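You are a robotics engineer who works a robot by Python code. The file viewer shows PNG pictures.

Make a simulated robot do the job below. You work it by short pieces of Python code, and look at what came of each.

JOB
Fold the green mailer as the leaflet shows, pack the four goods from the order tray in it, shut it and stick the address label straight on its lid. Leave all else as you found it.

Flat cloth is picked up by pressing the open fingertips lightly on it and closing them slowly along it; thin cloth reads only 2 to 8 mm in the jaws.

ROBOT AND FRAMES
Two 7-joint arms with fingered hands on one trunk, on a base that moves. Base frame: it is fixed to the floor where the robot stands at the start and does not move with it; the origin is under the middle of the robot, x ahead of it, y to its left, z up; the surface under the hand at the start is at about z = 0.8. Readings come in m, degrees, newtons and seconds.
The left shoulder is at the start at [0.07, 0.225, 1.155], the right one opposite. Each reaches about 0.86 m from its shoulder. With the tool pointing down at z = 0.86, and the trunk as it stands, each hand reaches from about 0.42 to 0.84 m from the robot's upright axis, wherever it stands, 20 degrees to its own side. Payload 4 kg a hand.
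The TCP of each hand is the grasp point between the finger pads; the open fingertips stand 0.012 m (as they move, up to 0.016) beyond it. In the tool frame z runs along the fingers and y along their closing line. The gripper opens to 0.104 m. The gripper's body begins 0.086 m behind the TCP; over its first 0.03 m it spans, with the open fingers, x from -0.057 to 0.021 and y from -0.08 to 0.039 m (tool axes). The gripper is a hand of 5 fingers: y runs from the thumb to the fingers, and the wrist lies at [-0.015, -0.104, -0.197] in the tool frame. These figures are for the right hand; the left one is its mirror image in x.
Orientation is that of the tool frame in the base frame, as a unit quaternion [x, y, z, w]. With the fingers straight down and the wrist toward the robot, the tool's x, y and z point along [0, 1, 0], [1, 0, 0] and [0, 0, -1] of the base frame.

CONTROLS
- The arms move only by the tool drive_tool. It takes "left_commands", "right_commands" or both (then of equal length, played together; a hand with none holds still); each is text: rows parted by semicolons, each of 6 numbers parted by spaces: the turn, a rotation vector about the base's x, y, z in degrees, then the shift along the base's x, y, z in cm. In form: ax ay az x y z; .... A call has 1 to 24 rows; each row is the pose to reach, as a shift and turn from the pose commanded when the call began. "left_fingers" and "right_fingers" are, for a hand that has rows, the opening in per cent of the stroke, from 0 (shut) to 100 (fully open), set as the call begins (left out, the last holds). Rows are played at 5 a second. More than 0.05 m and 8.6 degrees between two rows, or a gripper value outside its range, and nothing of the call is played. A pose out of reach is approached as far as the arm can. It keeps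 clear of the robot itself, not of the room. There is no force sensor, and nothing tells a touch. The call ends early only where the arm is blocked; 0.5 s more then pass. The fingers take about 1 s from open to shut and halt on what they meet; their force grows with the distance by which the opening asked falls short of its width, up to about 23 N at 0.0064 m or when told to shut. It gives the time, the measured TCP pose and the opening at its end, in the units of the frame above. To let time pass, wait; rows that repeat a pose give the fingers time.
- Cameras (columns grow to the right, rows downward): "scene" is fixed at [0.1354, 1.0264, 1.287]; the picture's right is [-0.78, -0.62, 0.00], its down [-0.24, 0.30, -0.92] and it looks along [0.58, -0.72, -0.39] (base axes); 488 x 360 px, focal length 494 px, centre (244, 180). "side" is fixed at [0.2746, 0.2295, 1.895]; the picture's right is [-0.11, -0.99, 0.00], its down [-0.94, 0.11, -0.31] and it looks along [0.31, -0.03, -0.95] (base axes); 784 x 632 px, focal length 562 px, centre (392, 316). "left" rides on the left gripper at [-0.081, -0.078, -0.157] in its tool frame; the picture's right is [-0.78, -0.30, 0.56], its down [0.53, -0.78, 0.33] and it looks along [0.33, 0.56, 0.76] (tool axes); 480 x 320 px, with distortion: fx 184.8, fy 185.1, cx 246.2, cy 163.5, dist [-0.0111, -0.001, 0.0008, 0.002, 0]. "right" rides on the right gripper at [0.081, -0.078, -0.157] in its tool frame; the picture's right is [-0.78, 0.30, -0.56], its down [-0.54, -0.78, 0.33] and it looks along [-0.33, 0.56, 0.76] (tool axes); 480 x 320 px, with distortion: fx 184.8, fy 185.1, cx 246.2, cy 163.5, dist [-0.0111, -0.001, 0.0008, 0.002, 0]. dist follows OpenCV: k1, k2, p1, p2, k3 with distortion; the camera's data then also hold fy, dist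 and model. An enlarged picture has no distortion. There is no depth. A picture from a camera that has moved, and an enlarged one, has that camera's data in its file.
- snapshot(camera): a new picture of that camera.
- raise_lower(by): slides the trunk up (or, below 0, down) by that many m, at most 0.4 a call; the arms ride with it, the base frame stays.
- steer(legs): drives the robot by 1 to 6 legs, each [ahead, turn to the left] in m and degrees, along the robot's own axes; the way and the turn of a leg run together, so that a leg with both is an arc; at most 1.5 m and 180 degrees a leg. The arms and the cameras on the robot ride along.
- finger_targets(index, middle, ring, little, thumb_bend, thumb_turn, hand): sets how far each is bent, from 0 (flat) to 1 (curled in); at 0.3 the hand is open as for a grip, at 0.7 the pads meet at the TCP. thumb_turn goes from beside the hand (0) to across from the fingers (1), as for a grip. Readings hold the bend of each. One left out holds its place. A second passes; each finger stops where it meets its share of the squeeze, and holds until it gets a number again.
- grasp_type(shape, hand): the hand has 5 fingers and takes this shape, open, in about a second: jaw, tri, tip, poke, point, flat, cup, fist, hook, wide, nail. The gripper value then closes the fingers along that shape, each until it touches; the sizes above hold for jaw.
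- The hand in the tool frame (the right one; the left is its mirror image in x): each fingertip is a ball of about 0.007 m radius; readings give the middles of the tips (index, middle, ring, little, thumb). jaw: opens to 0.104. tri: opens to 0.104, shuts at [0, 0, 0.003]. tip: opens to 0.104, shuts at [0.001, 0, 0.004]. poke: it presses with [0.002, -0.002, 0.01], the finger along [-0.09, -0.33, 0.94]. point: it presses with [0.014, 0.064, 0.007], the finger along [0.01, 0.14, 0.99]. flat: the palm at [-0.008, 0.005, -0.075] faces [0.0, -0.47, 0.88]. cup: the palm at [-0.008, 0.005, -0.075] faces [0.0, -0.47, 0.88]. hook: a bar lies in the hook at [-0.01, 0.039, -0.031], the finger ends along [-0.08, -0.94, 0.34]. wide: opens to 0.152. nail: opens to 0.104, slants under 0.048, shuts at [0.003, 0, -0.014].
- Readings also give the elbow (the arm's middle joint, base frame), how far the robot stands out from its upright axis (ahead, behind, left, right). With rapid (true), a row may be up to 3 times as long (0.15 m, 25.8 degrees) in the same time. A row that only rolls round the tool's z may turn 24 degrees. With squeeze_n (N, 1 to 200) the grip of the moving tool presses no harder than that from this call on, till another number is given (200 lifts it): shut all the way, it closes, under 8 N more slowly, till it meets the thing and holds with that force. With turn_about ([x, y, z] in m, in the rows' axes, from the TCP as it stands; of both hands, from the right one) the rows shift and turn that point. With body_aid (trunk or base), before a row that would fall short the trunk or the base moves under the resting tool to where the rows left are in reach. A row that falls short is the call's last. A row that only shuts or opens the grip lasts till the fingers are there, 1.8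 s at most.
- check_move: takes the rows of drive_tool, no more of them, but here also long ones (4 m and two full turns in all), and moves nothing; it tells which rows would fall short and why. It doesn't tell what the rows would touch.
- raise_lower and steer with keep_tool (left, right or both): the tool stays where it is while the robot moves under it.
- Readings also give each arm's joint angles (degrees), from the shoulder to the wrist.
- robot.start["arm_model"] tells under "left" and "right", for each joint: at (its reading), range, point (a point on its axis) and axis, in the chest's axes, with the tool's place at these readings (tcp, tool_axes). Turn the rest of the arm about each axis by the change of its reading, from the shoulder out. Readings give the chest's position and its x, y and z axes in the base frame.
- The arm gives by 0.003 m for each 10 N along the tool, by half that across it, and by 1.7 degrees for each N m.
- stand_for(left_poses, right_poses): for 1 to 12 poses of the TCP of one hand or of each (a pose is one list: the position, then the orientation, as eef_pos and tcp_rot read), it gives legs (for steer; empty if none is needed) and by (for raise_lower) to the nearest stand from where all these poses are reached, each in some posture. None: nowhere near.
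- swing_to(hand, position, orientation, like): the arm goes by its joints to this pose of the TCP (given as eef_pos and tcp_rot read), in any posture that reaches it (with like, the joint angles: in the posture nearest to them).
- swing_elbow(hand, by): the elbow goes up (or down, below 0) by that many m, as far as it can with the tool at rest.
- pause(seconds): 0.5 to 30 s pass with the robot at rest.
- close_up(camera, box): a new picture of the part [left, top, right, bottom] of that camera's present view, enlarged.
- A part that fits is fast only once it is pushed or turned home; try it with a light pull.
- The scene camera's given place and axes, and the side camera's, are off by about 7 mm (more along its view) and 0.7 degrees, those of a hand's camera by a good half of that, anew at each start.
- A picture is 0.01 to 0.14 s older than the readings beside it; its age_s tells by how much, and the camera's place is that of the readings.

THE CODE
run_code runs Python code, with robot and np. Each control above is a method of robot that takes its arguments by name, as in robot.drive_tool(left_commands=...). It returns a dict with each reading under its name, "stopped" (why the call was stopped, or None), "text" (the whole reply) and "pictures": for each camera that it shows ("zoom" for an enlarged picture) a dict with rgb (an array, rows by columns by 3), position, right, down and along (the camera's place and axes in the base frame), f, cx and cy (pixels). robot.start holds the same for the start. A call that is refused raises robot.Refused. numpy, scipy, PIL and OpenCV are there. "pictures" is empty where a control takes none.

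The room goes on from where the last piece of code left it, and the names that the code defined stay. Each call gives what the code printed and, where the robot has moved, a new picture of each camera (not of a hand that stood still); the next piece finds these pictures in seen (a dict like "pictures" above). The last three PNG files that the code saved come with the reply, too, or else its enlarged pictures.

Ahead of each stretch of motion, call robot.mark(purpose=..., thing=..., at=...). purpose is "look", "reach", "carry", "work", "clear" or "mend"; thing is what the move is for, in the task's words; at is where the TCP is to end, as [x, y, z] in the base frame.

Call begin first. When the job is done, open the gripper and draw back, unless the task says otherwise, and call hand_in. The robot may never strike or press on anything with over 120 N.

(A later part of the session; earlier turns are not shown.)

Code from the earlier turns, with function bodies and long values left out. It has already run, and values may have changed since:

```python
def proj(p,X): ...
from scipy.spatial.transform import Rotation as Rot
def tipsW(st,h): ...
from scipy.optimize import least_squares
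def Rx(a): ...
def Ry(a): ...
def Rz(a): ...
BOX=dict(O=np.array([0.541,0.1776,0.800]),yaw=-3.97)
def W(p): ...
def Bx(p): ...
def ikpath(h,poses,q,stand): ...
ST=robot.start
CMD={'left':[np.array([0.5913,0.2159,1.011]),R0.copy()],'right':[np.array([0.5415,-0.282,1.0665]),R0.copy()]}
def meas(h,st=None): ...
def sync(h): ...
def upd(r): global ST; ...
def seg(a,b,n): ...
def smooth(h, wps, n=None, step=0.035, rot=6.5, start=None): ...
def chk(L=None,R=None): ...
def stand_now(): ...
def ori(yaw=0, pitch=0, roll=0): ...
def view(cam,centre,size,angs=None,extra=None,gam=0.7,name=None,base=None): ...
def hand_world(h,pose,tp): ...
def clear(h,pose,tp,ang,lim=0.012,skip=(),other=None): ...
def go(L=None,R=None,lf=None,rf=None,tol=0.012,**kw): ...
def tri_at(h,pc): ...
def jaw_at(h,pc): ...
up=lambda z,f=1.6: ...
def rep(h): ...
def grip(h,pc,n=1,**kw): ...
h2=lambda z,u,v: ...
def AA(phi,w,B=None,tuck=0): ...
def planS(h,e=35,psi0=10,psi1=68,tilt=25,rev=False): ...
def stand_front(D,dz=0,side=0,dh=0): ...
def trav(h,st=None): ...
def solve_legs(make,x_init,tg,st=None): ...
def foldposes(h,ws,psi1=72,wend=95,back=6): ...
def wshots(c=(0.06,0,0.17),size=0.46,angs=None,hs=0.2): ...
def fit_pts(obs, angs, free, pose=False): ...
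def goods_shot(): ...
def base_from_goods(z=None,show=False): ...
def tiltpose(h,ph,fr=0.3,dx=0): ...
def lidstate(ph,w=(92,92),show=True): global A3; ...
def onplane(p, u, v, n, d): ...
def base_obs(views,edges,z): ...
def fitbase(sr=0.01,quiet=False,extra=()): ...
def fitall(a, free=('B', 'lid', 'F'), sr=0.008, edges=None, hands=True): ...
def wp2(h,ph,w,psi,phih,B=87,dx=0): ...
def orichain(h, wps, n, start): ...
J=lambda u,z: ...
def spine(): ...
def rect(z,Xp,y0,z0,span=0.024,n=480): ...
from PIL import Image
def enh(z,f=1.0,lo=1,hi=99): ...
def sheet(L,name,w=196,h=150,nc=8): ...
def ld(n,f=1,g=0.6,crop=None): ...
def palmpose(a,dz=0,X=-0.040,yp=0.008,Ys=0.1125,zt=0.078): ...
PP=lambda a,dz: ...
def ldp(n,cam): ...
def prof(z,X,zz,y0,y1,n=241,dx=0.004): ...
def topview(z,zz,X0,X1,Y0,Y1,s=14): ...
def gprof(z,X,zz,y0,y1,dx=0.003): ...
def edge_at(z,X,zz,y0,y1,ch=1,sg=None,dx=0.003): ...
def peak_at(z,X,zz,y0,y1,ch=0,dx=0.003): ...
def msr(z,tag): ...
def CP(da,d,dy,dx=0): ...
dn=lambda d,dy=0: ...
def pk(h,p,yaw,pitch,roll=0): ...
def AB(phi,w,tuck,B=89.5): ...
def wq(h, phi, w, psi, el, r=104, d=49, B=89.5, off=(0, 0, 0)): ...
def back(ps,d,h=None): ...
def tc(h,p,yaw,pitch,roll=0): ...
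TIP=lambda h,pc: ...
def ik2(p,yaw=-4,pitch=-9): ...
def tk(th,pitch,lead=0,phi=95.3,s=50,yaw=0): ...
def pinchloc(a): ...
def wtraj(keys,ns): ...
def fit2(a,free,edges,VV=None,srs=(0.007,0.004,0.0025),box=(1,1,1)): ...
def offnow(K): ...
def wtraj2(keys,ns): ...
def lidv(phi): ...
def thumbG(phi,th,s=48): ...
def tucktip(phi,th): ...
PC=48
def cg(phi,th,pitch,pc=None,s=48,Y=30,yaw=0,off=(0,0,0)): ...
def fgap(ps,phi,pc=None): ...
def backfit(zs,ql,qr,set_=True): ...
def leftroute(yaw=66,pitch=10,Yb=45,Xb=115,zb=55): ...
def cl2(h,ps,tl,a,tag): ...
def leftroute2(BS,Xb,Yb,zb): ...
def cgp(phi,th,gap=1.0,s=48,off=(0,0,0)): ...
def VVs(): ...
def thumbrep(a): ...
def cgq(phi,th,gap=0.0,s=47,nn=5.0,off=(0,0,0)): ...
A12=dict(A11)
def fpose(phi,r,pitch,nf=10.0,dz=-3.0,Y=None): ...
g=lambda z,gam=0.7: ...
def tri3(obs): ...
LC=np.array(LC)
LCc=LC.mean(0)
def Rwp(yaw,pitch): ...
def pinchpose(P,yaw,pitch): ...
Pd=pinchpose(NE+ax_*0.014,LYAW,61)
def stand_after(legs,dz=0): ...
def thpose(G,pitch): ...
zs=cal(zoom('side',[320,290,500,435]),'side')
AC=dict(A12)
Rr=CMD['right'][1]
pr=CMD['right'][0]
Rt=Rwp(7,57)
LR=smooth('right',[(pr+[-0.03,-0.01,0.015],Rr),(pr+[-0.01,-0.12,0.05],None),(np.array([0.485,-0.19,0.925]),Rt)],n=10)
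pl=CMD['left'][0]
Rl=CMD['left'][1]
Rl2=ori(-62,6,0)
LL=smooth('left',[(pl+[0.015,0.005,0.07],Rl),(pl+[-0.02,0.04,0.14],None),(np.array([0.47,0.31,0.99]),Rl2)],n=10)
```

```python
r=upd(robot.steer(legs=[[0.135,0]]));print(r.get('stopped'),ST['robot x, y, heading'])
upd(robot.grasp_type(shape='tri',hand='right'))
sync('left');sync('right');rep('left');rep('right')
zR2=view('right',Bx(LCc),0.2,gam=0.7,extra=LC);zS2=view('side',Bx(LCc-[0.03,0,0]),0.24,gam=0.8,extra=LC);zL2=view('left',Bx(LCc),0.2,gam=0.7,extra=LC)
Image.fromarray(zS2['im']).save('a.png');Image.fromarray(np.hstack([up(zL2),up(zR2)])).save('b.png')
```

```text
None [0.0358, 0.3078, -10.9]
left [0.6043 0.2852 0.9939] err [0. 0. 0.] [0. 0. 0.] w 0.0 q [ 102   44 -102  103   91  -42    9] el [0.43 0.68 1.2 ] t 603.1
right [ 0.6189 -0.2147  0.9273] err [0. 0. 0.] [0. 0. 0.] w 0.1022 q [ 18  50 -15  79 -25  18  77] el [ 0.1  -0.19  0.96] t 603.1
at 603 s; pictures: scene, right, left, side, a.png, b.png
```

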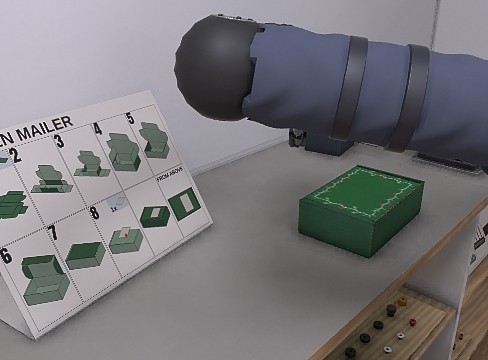

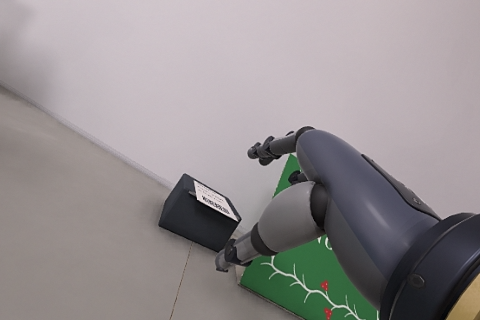

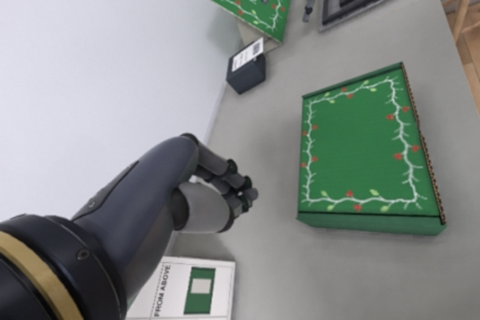

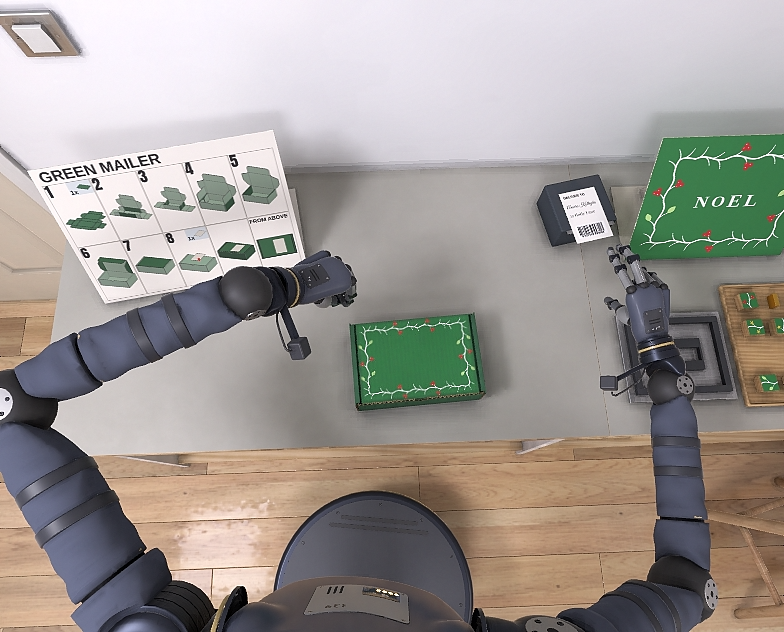

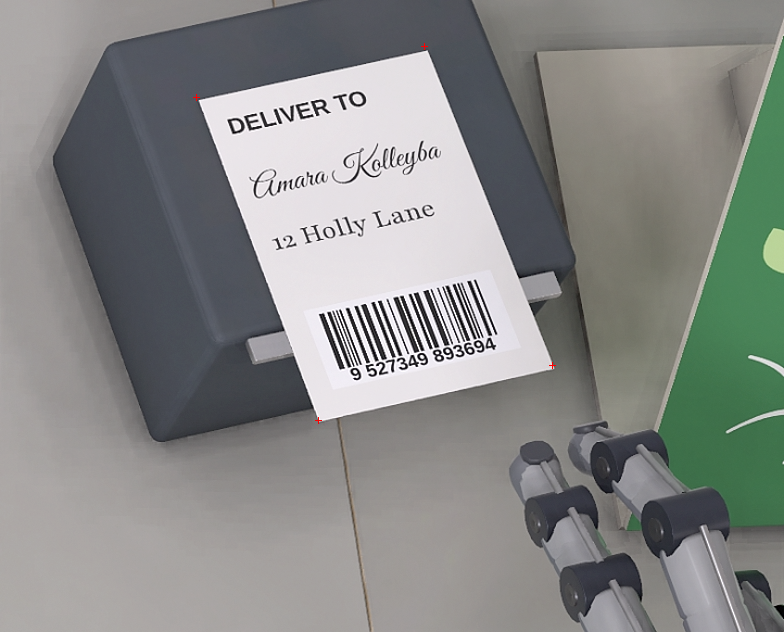

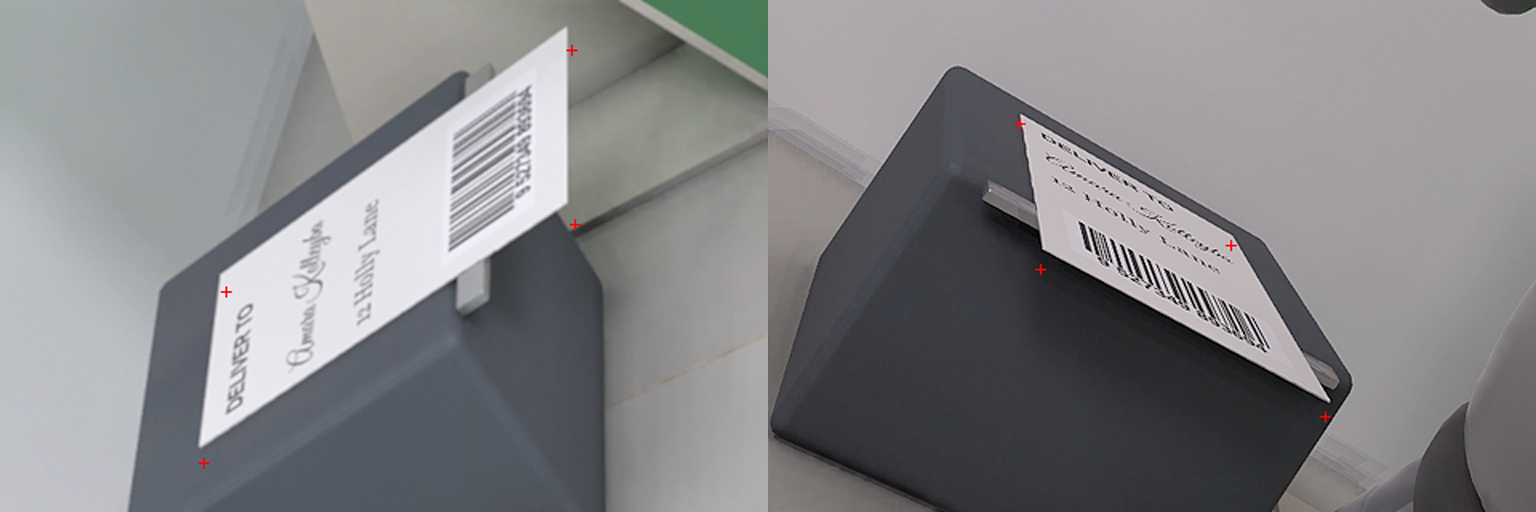

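```python
cS=[(199,99),(427,50),(553,367),(319.5,420.5)]
cL=[(x/1.6,y/1.6) for x,y in [(199,447),(220,274),(567,27),(568,203)]]
cR=[((x-768)/1.6,y/1.6) for x,y in [(1020,114),(1232,235),(1330,403),(1042,249)]]
LC=[]
for s_,l_,r_ in zip(cS,cL,cR):
    X,res=tri3([(zS2,s_),(zL2,l_),(zR2,r_)]);X2,res2=tri3([(zS2,s_),(zR2,r_)]);LC.append(X2);print(X.round(4),res,'|',X2.round(4),res2)
LC=np.array(LC);print('sides',[round(np.linalg.norm(LC[i]-LC[(i+1)%4])*1e3,1) for i in range(4)])
LCc=LC.mean(0);ax_=(LC[0]+LC[1]-LC[2]-LC[3]);ax_[2]=0;ax_/=np.linalg.norm(ax_);LYAW=np.degrees(np.arctan2(ax_[1],ax_[0]));NE=(LC[2]+LC[3])/2;print(LCc.round(4),LYAW,NE.round(4))
X,res=tri3([(zS2,(254,364)),(zL2,(489/1.6,290/1.6))]);print('bar',X,res,(X-NE)@ax_)
Pd=pinchpose(NE+ax_*0.0135,LYAW,61);Ppre=(Pd[0]-ax_*0.04,Pd[1])
L=smooth('right',[(Ppre[0]-ax_*0.025+[0,0,0.003],Ppre[1]),Ppre],n=5)+[seg(Ppre,Pd,2)[0],Pd]
chk(R=L)
for x in ikpath('right',L,np.array(ST['right_joint angles']),stand_now()): print(x)
P,r_,t_=hand_world('right',Pd,tri_at('right',25));i=np.argmin(P[:,2]-r_);print('lowest',t_[i],P[i].round(3),(P[i,2]-r_[i]).round(3))
```

```text
[ 0.8263 -0.1684  0.8786] [0.4, 1.0, 1.1] | [ 0.8263 -0.1684  0.8779] [0.6, 0.6]
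[ 0.8356 -0.2433  0.879 ] [0.4, 1.1, 1.0] | [ 0.8356 -0.2433  0.8782] [0.5, 0.5]
[ 0.7232 -0.2585  0.8781] [0.4, 1.2, 0.9] | [ 0.7236 -0.2587  0.8771] [0.0, 0.0]
[ 0.7135 -0.1834  0.8778] [0.1, 1.0, 0.9] | [ 0.7137 -0.1834  0.877 ] [0.3, 0.3]
sides [np.float64(75.5), np.float64(113.0), np.float64(75.9), np.float64(113.6)]
[ 0.7748 -0.2134  0.8775] 7.698699232053685 [ 0.7186 -0.221   0.877 ]
bar [ 0.734  -0.1671  0.8786] [0.1, 0.1] 0.0224701587384536
every row is in reach
right fingertips at the last pose, as now bent (base frame): [[0.758, -0.206, 0.926], [0.762, -0.224, 0.927], [0.683, -0.25, 0.897], [0.679, -0.263, 0.898], [0.702, -0.223, 0.825]]
(array([ 21.,  49., -18.,  75., -18.,  20.,  70.]), np.float64(0.0), array([ 0.11, -0.18,  0.96]), 69)
(array([ 24.,  47., -20.,  68., -14.,  24.,  65.]), np.float64(0.0), array([ 0.13, -0.18,  0.96]), 66)
(array([ 29.,  43., -22.,  60., -12.,  28.,  60.]), np.float64(0.0), array([ 0.15, -0.17,  0.95]), 58)
(array([ 33.,  41., -24.,  53., -11.,  32.,  57.]), np.float64(0.0), array([ 0.18, -0.16,  0.95]), 51)
(array([ 37.,  39., -27.,  47.,  -9.,  34.,  56.]), np.float64(0.0), array([ 0.19, -0.15,  0.96]), 45)
(array([ 42.,  36., -30.,  41.,  -9.,  36.,  55.]), np.float64(0.0), array([ 0.22, -0.14,  0.97]), 39)
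(array([ 47.,  33., -33.,  32.,  -8.,  39.,  53.]), np.float64(0.0), array([ 0.25, -0.13,  0.98]), 30)
lowest wrist [ 0.511 -0.264  0.883] 0.841
at 603 s; pictures: scene, side
```

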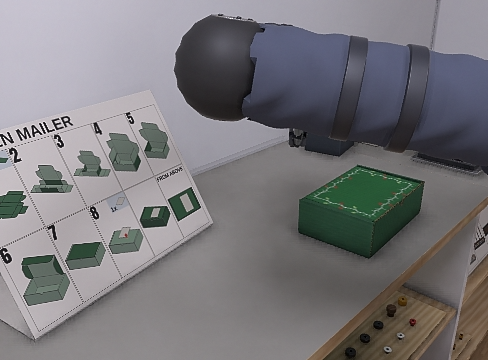

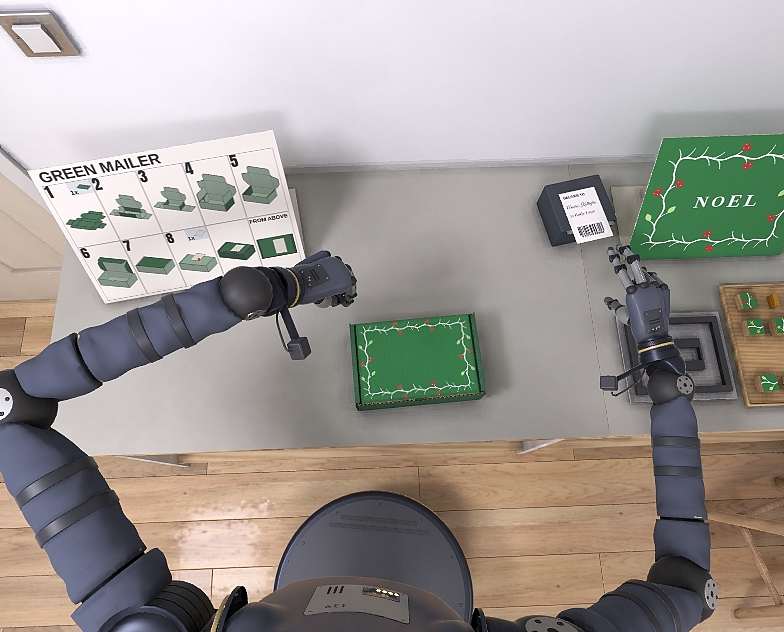

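```python
Pd=pinchpose(NE+ax_*0.014+[0,0,-0.001],LYAW,64);Ppre=(Pd[0]-ax_*0.034,Pd[1])
L=smooth('right',[(Ppre[0]-ax_*0.025+[0,0,0.004],Ppre[1]),Ppre],n=6)
ok=go(R=L,rf=25);rep('right')
def lblrep():
    T_=tipsW(ST,'right')[[0,1,4]]-NE;lat=np.cross([0,0,1],ax_);print('tips along,left,up',(np.c_[T_@ax_,T_@lat,T_[:,2]]*1e3).round(1).tolist())
lblrep()
zR2=view('right',Bx(NE),0.16,gam=0.7,extra=np.vstack([LC,tipsW(ST,'right')[[0,1,4]]]));zS2=view('side',Bx(NE),0.24,gam=0.8,extra=np.vstack([LC,tipsW(ST,'right')[[0,1,4]]]));zL2=view('left',Bx(NE),0.2,gam=0.7,extra=np.vstack([LC,tipsW(ST,'right')[[0,1,4]]]))
Image.fromarray(zS2['im']).save('a.png');Image.fromarray(np.hstack([up(zL2),up(zR2)])).save('b.png')
```

```text
right [ 0.6961 -0.2241  0.8761] err [-0.  -0.  -1.2] [-0.  -0.2  0. ] w 0.0265 q [ 37  31 -12  41 -26  41  59] el [ 0.21 -0.12  0.94] t 604.8
tips along,left,up [[-11.3, 8.1, 14.0], [-12.3, -9.0, 14.3], [-29.3, 0.1, -20.9]]
at 605 s; pictures: scene, right, side, a.png, b.png
```

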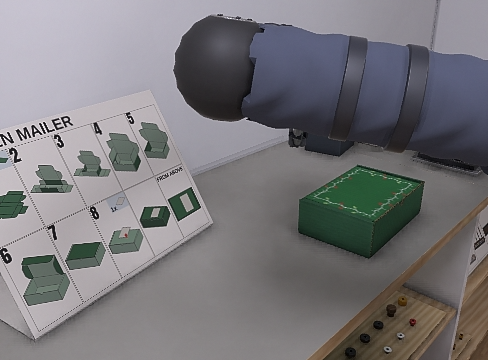

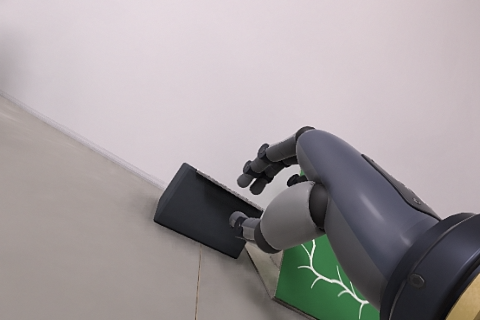

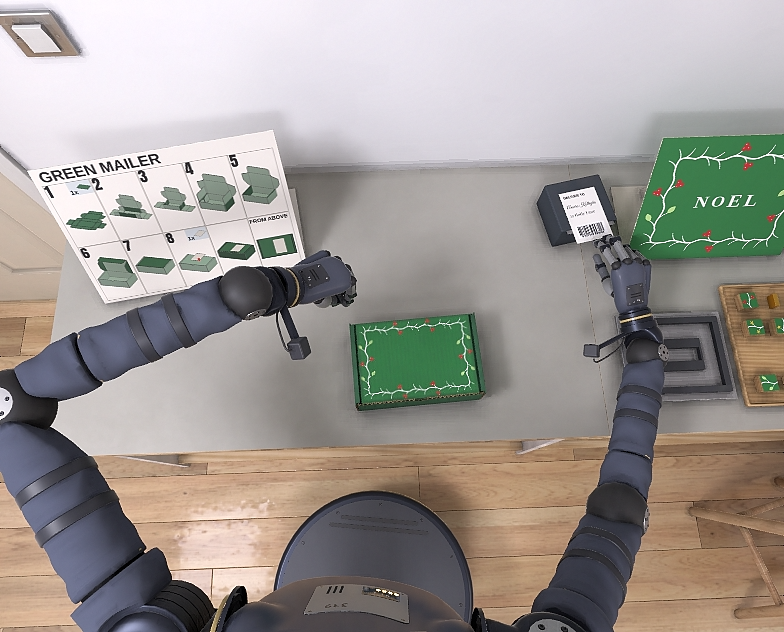

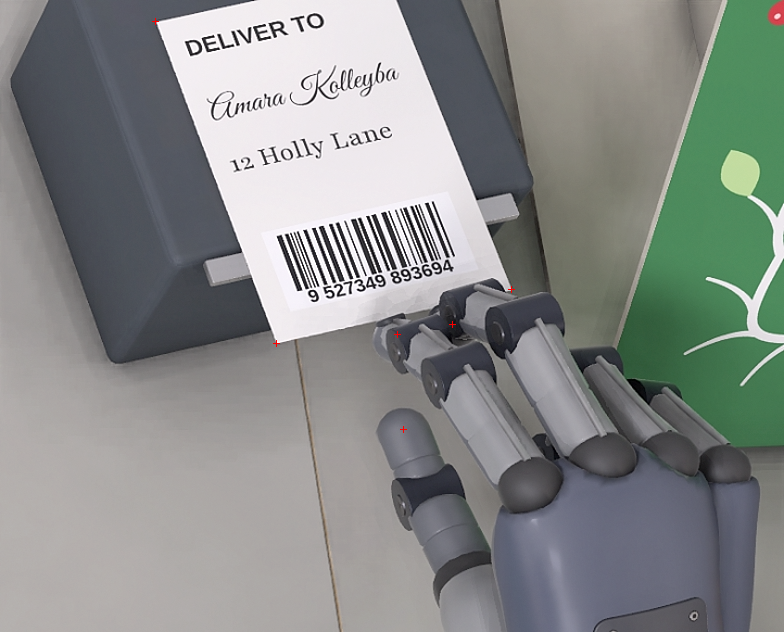

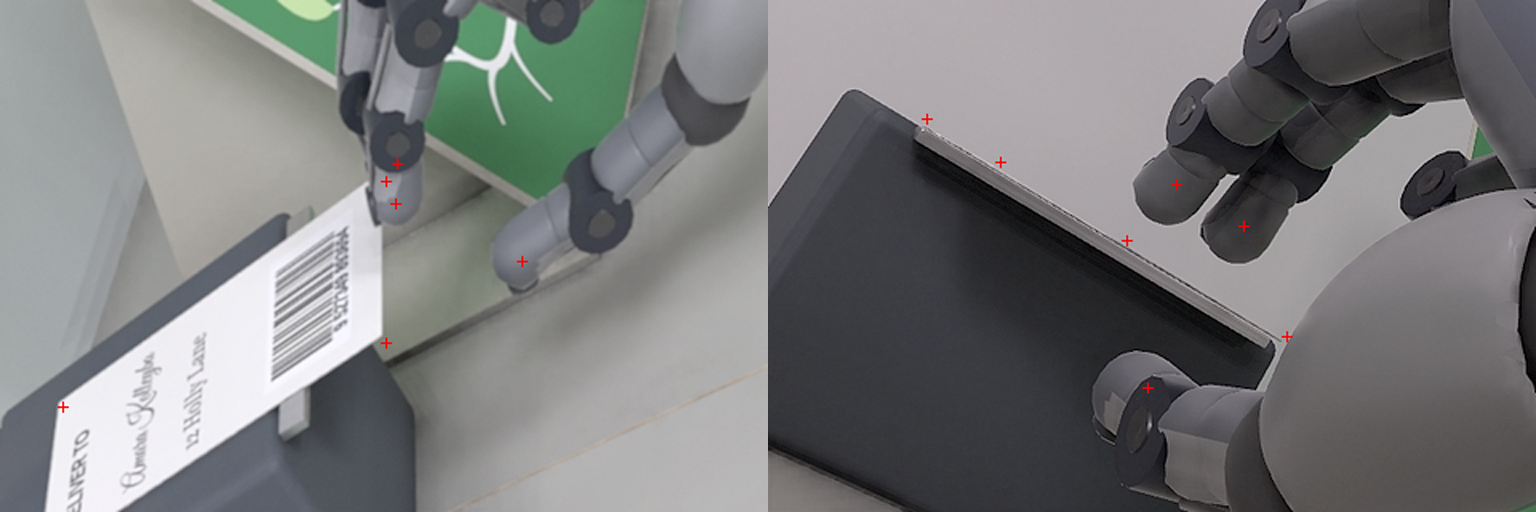

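```python
Pd=(Pd[0]+[0,0,0.0015],Pd[1])
ok=go(R=[seg(CMD['right'],Pd,3)[0],(Pd[0]-ax_*0.008,Pd[1]),Pd]);rep('right');lblrep()
def lshots(c=None,hs=0.18,ss=0.26,ls=0.22,mk=True):
    c=meas('right')[0]+meas('right')[1]@[0,0,0.03] if c is None else c;ex=tipsW(ST,'right')[[0,1,4]] if mk else None
    zr=view('right',Bx(c),hs,gam=0.7,extra=ex);zs=view('side',Bx(c),ss,gam=0.8,extra=ex);zl=view('left',Bx(c),ls,gam=0.7,extra=ex)
    Image.fromarray(zs['im']).save('a.png');Image.fromarray(np.hstack([up(zl),up(zr)])).save('b.png');return zs,zl,zr
z=lshots()
```

```text
right [ 0.7302 -0.2185  0.878 ] err [ 0.4  1.  -0.8] [ 0.  -0.3  0.1] w 0.0247 q [ 48  26 -13  25 -28  46  55] el [ 0.26 -0.11  0.97] t 605.9
tips along,left,up [[23.3, 10.2, 17.1], [24.4, -7.8, 18.0], [5.3, 1.1, -19.0]]
at 606 s; pictures: scene, right, side, a.png, b.png
```

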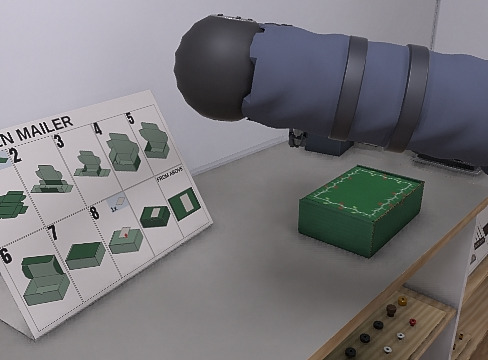

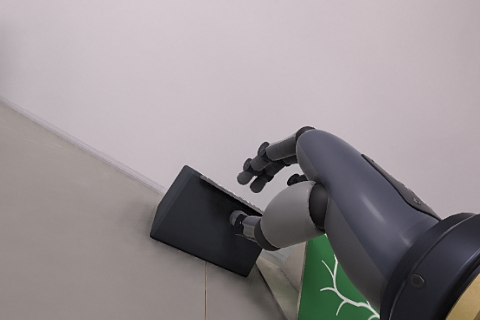

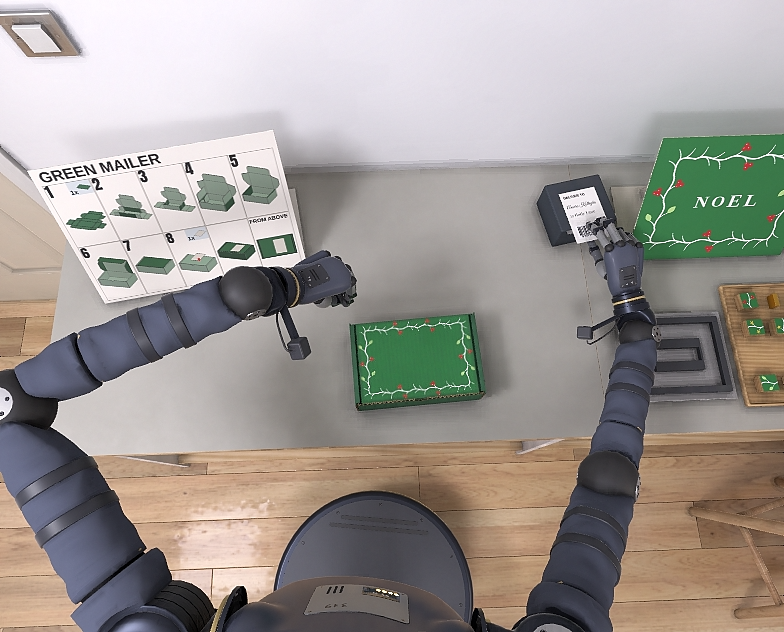

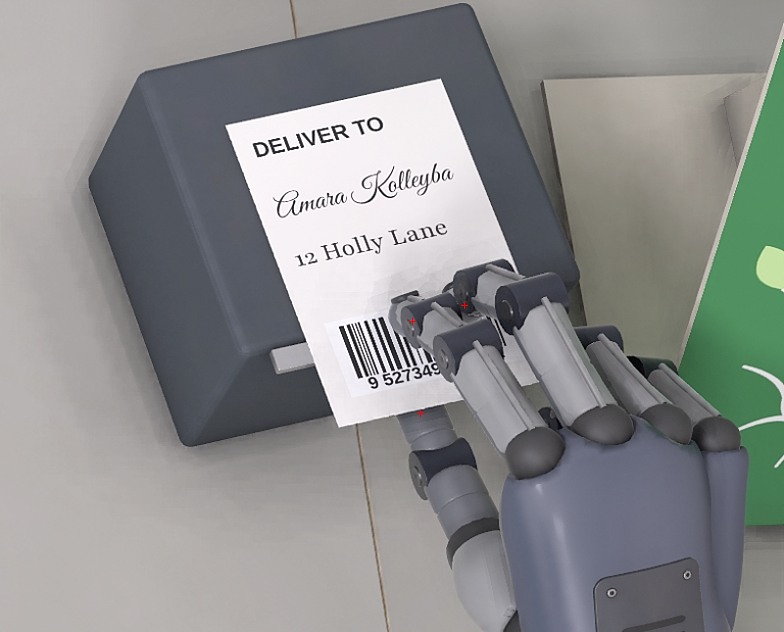

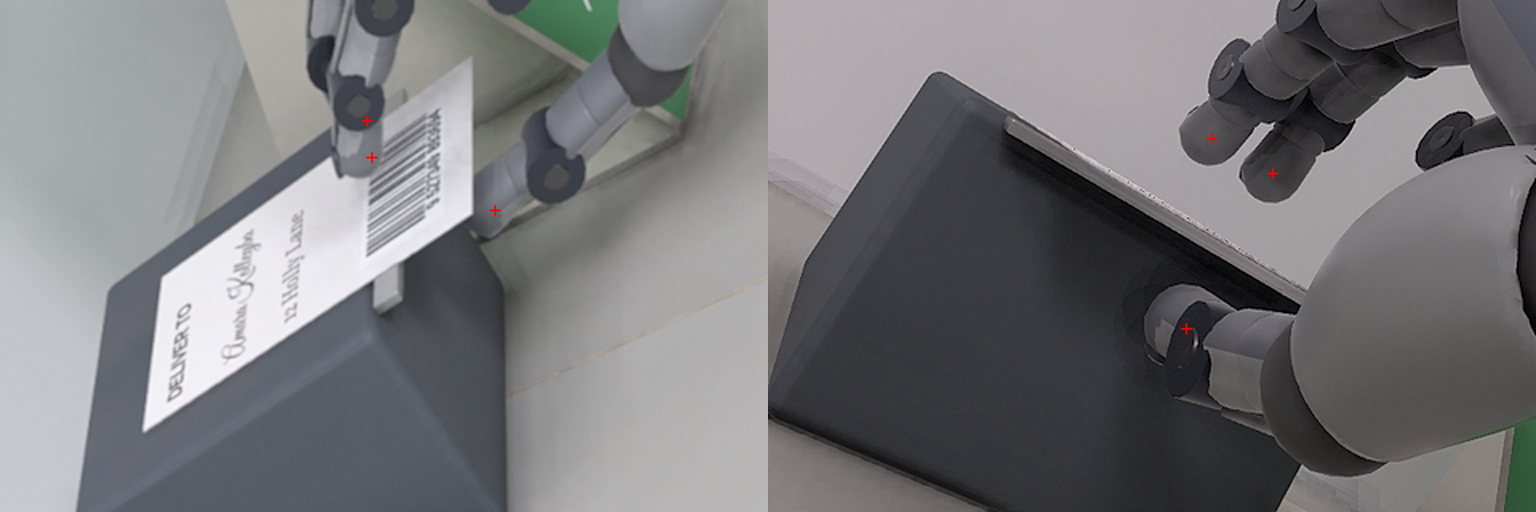

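```python
grip('right',0,squeeze_n=8);rep('right');lblrep();z=lshots()
```

```text
right [ 0.7307 -0.219   0.8783] err [ 0.9  0.5 -0.5] [ 0.  -0.4 -0. ] w 0.0 q [ 48  26 -13  25 -28  46  55] el [ 0.26 -0.11  0.97] t 607.2
tips along,left,up [[19.4, 9.2, 4.0], [17.3, -8.3, 5.9], [11.1, 0.3, -8.1]]
at 607 s; pictures: scene, right, side, a.png, b.png
```

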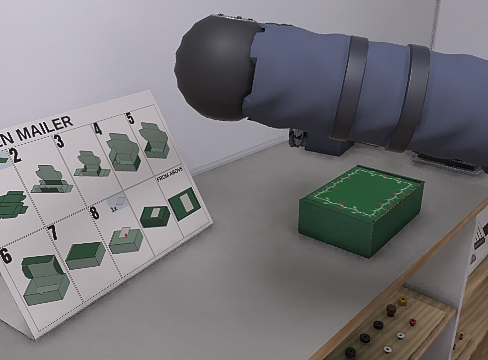

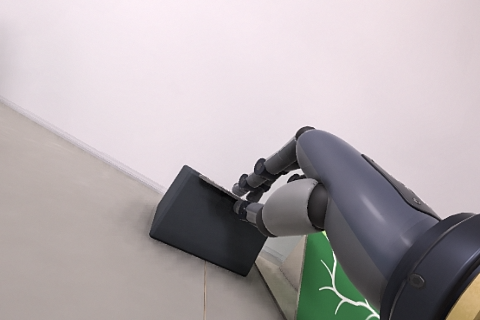

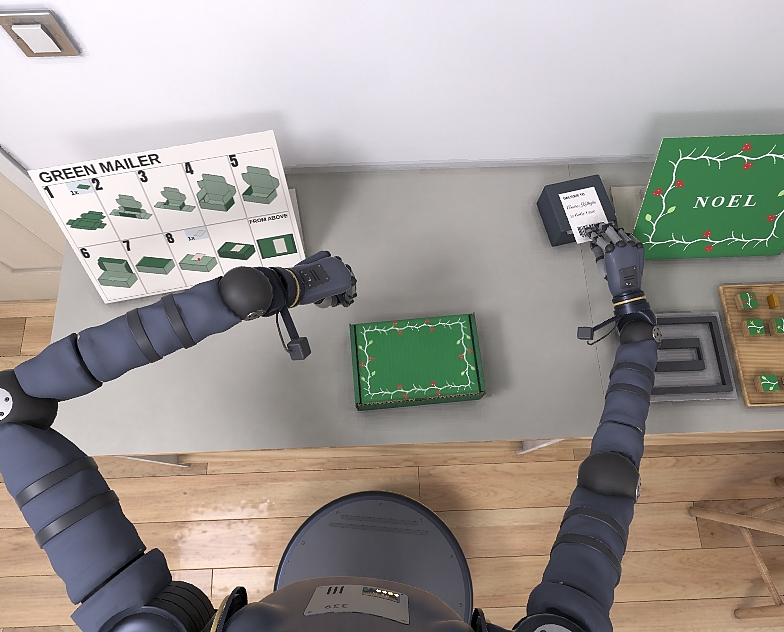

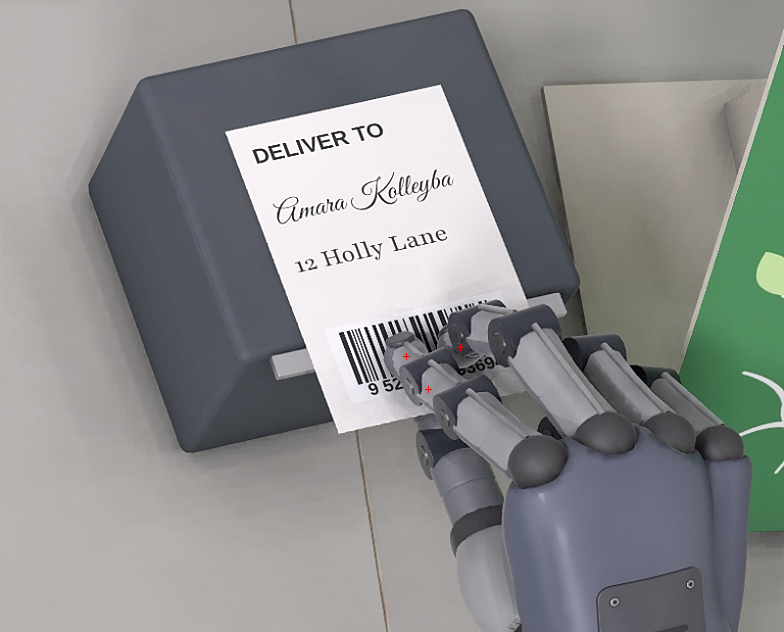

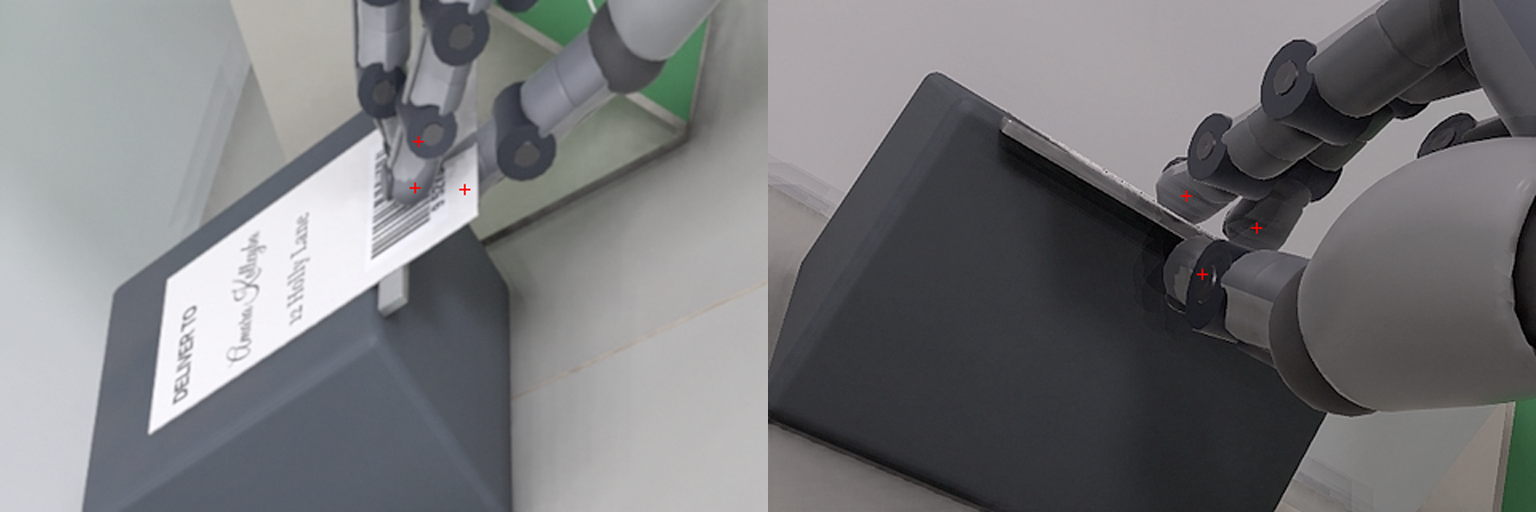

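```python
robot.mark(purpose='carry',thing='address label',at=list(map(float,W(np.array([-0.042,-0.02,0.11])))))
P0=CMD['right']
ok=go(R=[(P0[0]-ax_*d+[0,0,u],P0[1]) for d,u in ((0.004,0.0005),(0.011,0.001),(0.02,0.0015),(0.03,0.002))]);rep('right');lblrep();z=lshots()
```

```text
right [ 0.702  -0.2249  0.8793] err [ 1.9 -1.4 -1.5] [-0.  -0.4 -0.3] w 0.0 q [ 38  31 -12  40 -26  41  59] el [ 0.22 -0.12  0.95] t 608.6
tips along,left,up [[-10.7, 8.1, 3.0], [-12.6, -10.8, 5.4], [-17.9, -1.8, -6.6]]
at 609 s; pictures: scene, right, side, a.png, b.png
```

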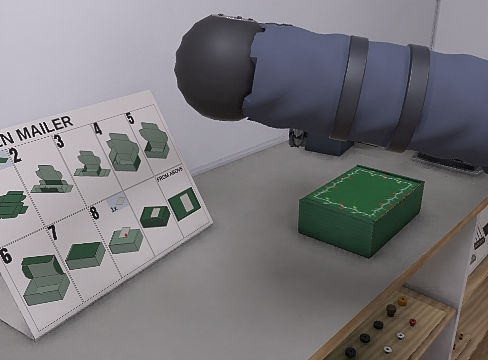

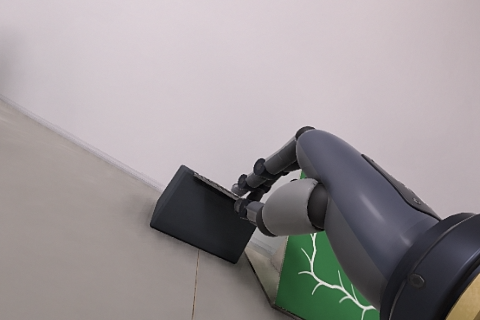

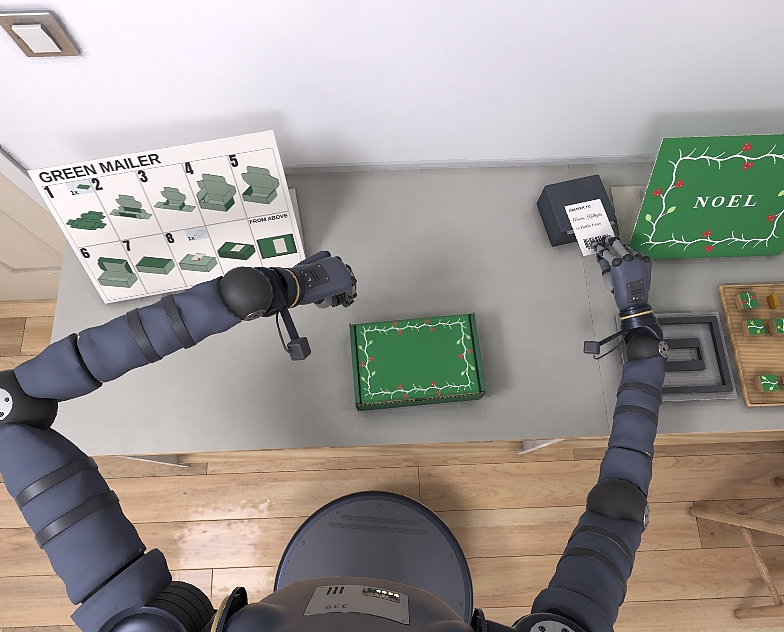

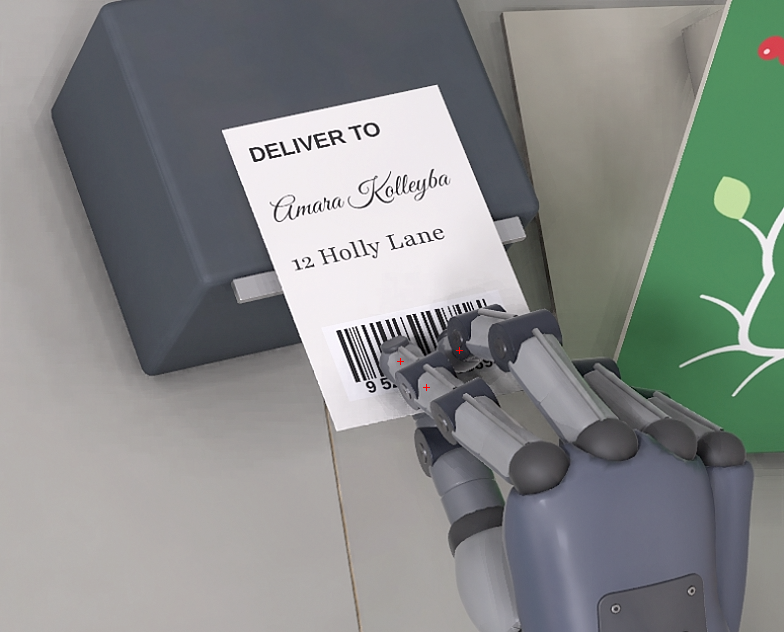

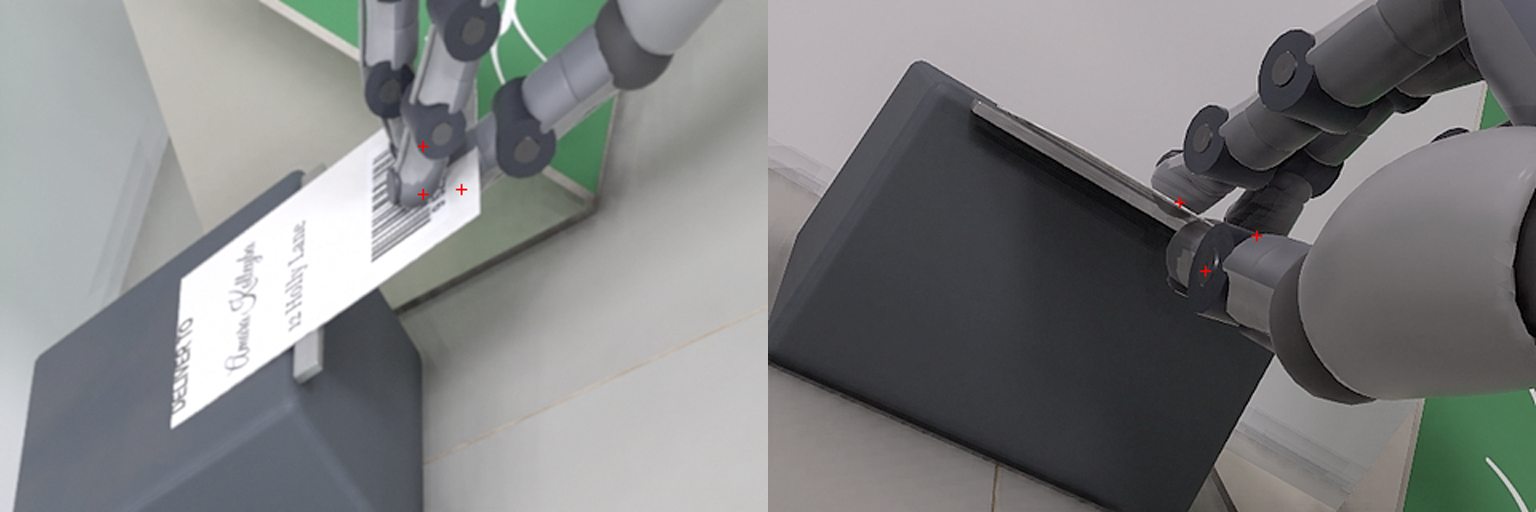

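```python
P0=CMD['right']
ok=go(R=[(P0[0]-ax_*d+[0,0,u],P0[1]) for d,u in ((0.008,0.003),(0.02,0.012),(0.035,0.026),(0.052,0.042),(0.07,0.056),(0.088,0.066),(0.10,0.07))]);rep('right');lblrep();z=lshots(c=meas('right')[0]+meas('right')[1]@[0,0,0.04],hs=0.24,ls=0.26)
```

```text
right [ 0.6005 -0.2373  0.9504] err [-0.5 -0.4 -0.4] [ 0.  -0.4 -0. ] w 0.0 q [ 14  48  -5  77 -20  26  70] el [ 0.09 -0.17  0.94] t 610.4
tips along,left,up [[-114.9, 8.8, 74.4], [-114.8, -9.5, 76.4], [-119.7, -0.7, 65.6]]
at 610 s; pictures: scene, right, side, a.png, b.png
```

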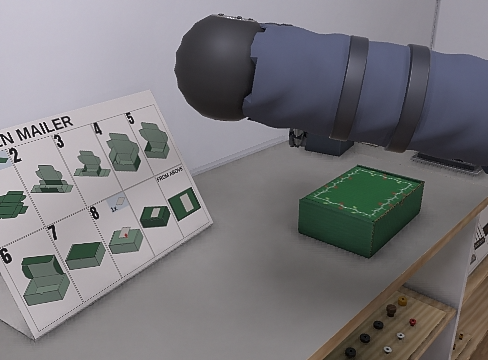

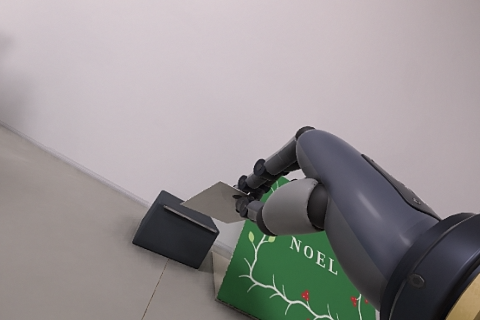

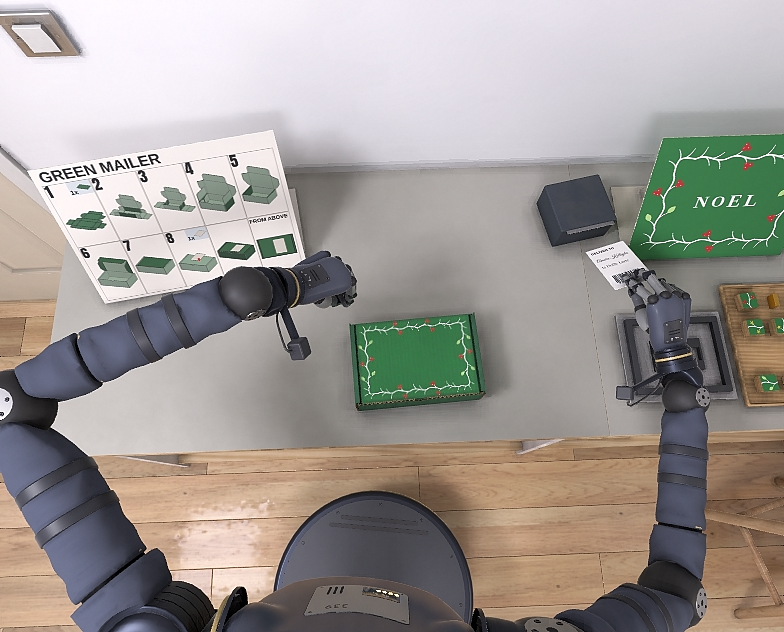

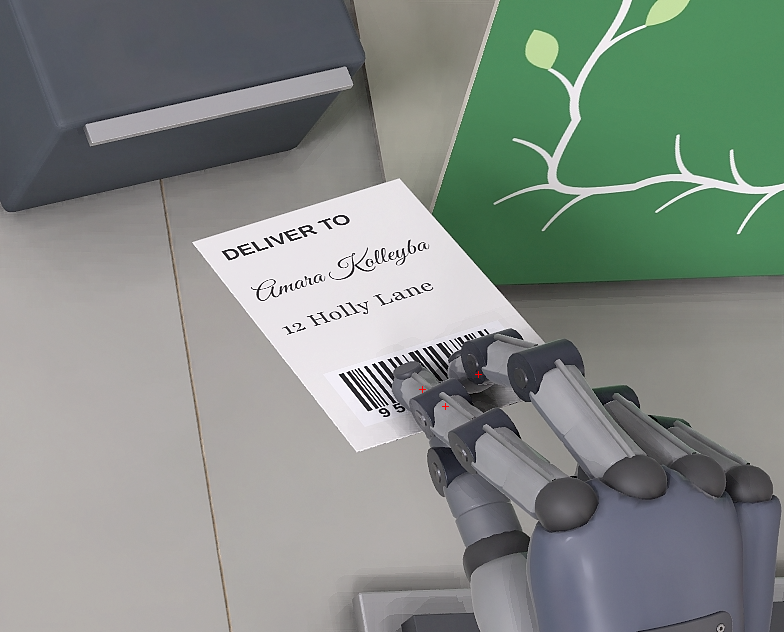

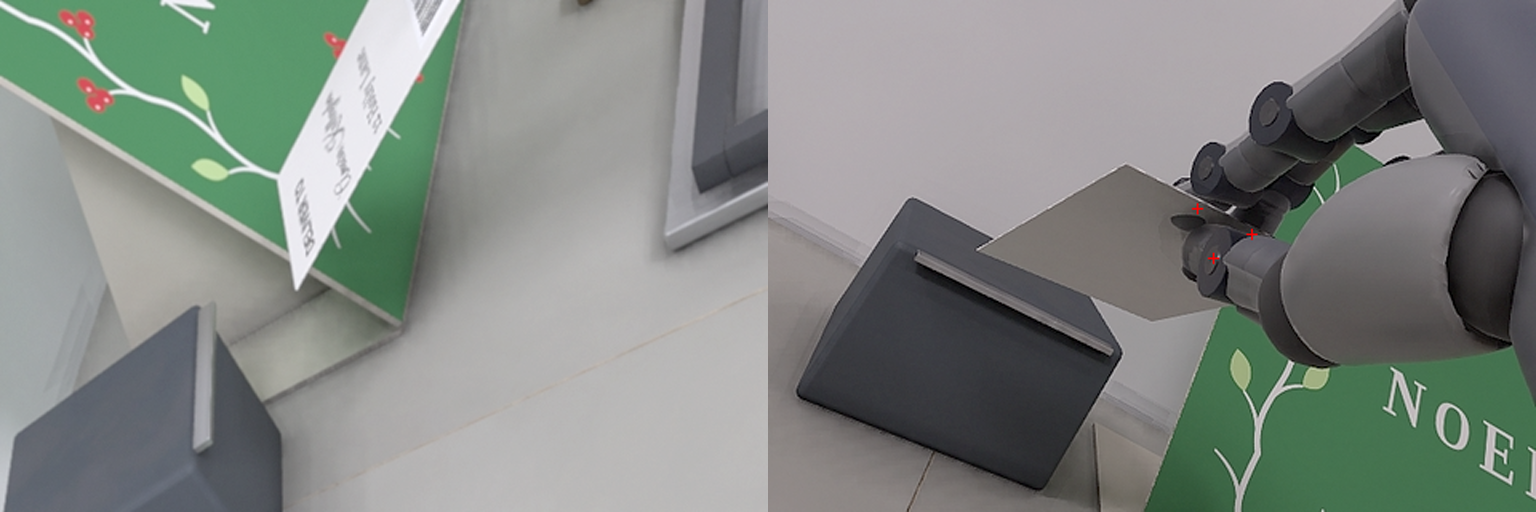

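```python
LM=np.array([[0.0568,0.038,0],[0.0568,-0.038,0],[-0.0568,-0.038,0],[-0.0568,0.038,0]])  # FL,FR,NR,NL
def lfit(obs,p0,R0_):
    def f(x):
        R=Rot.from_rotvec(x[3:]).as_matrix()@R0_;P=p0+x[:3]+LM@R.T;r=[]
        for pc,i,q in obs: r+=list((proj(pc,P[i:i+1])[0]-q)*np.linalg.norm(P[i]-pc['position'])/pc['f']*1e3)
        return np.array(r)
    s=least_squares(f,np.zeros(6),x_scale=[.001]*3+[.01]*3);R=Rot.from_rotvec(s.x[3:]).as_matrix()@R0_;return p0+s.x[:3],R,np.abs(s.fun).max()
zs,zl,zr=z;hl=lambda x,y:np.array([x/1.6,y/1.6]);hr=lambda x,y:np.array([(x-768)/1.6,y/1.6])
obs=[(zs,0,(192,241)),(zs,1,(399,179)),(zs,3,(358,451)),(zr,0,hr(976,248)),(zr,3,hr(1127,165)),(zr,1,hr(1153,320)),(zl,0,hl(296,290)),(zl,1,hl(277,179))]
pm,Rm_=meas('right');pL,RL_,e=lfit(obs,pm+Rm_@[0,0,0.045],Rz(LYAW)@Ry(24))
def lprint(pL,RL_):
    print('label centre',pL.round(4),'box',(Bx(pL)*1e3).round(1),'yaw,pitch,roll (rel box)',Rot.from_matrix(Rz(-BOX['yaw'])@RL_).as_euler('ZYX',degrees=True).round(1))
    pm,Rm_=meas('right');T_=(tipsW(ST,'right')[[0,1,4]]-pL)@RL_*1e3+[56.8,0,0];print(' tips from near edge',T_.round(1).tolist())
    LH=(Rm_.T@(pL-pm),Rm_.T@RL_);print(' in hand',(LH[0]*1e3).round(1),'x axis',LH[1][:,0].round(3),'normal',LH[1][:,2].round(3));return LH
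print('res',e);LH=lprint(pL,RL_);print(ST['clock'])
```

```text
res 1.2424081484243128
label centre [ 0.6414 -0.2316  0.9288] box [ 128.8 -392.6  128.3] yaw,pitch,roll (rel box) [ 9.3 26.9 -4.6]
 tips from near edge [[13.7, 9.1, 4.3], [12.6, -9.3, 4.6], [13.2, 0.5, -6.5]]
 in hand [ 0.3 -1.7 46.6] x axis [ 0.014 -0.022  1.   ] normal [0.086 0.996 0.021]
610.4
at 610 s; pictures: none, as the robot has not moved
```

```python
ZL=77.0
def lpose(alpha,hover=0,dx=0,dy=0,dyaw=0,droll=0):
    Rl=Rz(BOX['yaw']+dyaw)@Ry(alpha)@Rx(droll)
    far=W(np.array([57.3+dx,-20+dy,ZL+hover])/1e3);c=far-Rl@[0.0568,0,0]
    Rh=Rl@LH[1].T;return (c-Rh@LH[0],Rh)
for al in (20,22,24,26):
    ps=lpose(al);print(al,(Bx(ps[0])*1e3).round(0),clear('right',ps,tri_at('right',0),AC,lim=0.015),'| open12',clear('right',ps,tri_at('right',12),AC,lim=0.015))
Hv=lpose(23.5,14)
LR=smooth('right',[(np.array([0.56,-0.12,0.97]),None),(np.array([0.48,0.09,0.965]),Hv[1]),Hv],n=15)
LW=tc('left',(88,48,135),62,6)
LL=[CMD['left']]*4+smooth('left',[LW],n=11)
OLw=hand_world('left',LW,tri_at('left',0))
for ps in LR:
    c=ps[0]+ps[1]@LH[0];P=Bx(c+LM@(ps[1]@LH[1]).T)*1e3
    print((Bx(ps[0])*1e3).round(0),'label low',P[:,2].min().round(0),clear('right',ps,tri_at('right',0),AC,lim=0.02,other=OLw))
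chk(L=LL,R=LR)
for x in ikpath('right',LR[1::2],np.array(ST['right_joint angles']),stand_now()): print(x)
```

```text
20 [-40. -20. 113.]  | open12 lid/f4:11 lid/t4:11
22 [-38. -20. 116.]  | open12 
24 [-37. -20. 120.]  | open12 
26 [-35. -20. 123.]  | open12 
[  82. -380.  153.] label low 103.0 
[  74. -360.  156.] label low 105.0 
[  66. -338.  158.] label low 108.0 
[  57. -313.  159.] label low 110.0 
[  47. -286.  161.] label low 112.0 
[  36. -256.  161.] label low 113.0 
[  24. -225.  162.] label low 114.0 
[  13. -194.  161.] label low 115.0 
[   2. -163.  160.] label low 114.0 
[  -8. -133.  157.] label low 113.0 
[ -17. -106.  155.] label low 111.0 
[-25. -81. 151.] label low 108.0 
[-31. -58. 147.] label low 104.0 
[-35. -38. 141.] label low 99.0 
[-37. -20. 133.] label low 91.0 
every row is in reach
left fingertips at the last pose, as now bent (base frame): [[0.6, 0.202, 0.931], [0.614, 0.214, 0.932], [0.623, 0.231, 1.0], [0.632, 0.238, 1.004], [0.605, 0.209, 0.933]]
right fingertips at the last pose, as now bent (base frame): [[0.485, 0.153, 0.934], [0.484, 0.135, 0.935], [0.416, 0.122, 0.951], [0.41, 0.11, 0.951], [0.48, 0.145, 0.925]]
(array([  8.,  49.,  -5.,  88., -14.,  18.,  66.]), np.float64(0.0), array([ 0.06, -0.18,  0.94]), 56)
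(array([  1.,  47.,  -2.,  99., -11.,  10.,  60.]), np.float64(0.0), array([ 0.04, -0.16,  0.93]), 45)
(array([ -5.,  40.,  -1., 111., -12.,   1.,  54.]), np.float64(0.0), array([ 0.02, -0.13,  0.9 ]), 33)
(array([ -9.,  30.,  -2., 121., -18.,  -6.,  49.]), np.float64(0.0), array([ 0.01, -0.08,  0.87]), 23)
(array([-13.,  20.,  -8., 128., -35., -11.,  54.]), np.float64(0.0), array([-0.01, -0.02,  0.85]), 16)
(array([-13.,  22., -22., 130., -69., -24.,  81.]), np.float64(0.0), array([-0.01, -0.03,  0.85]), 14)
(array([ -6.,  28., -40., 129., -78., -42.,  89.]), np.float64(0.0), array([ 0.02, -0.06,  0.86]), 15)
at 610 s; pictures: scene, side
```

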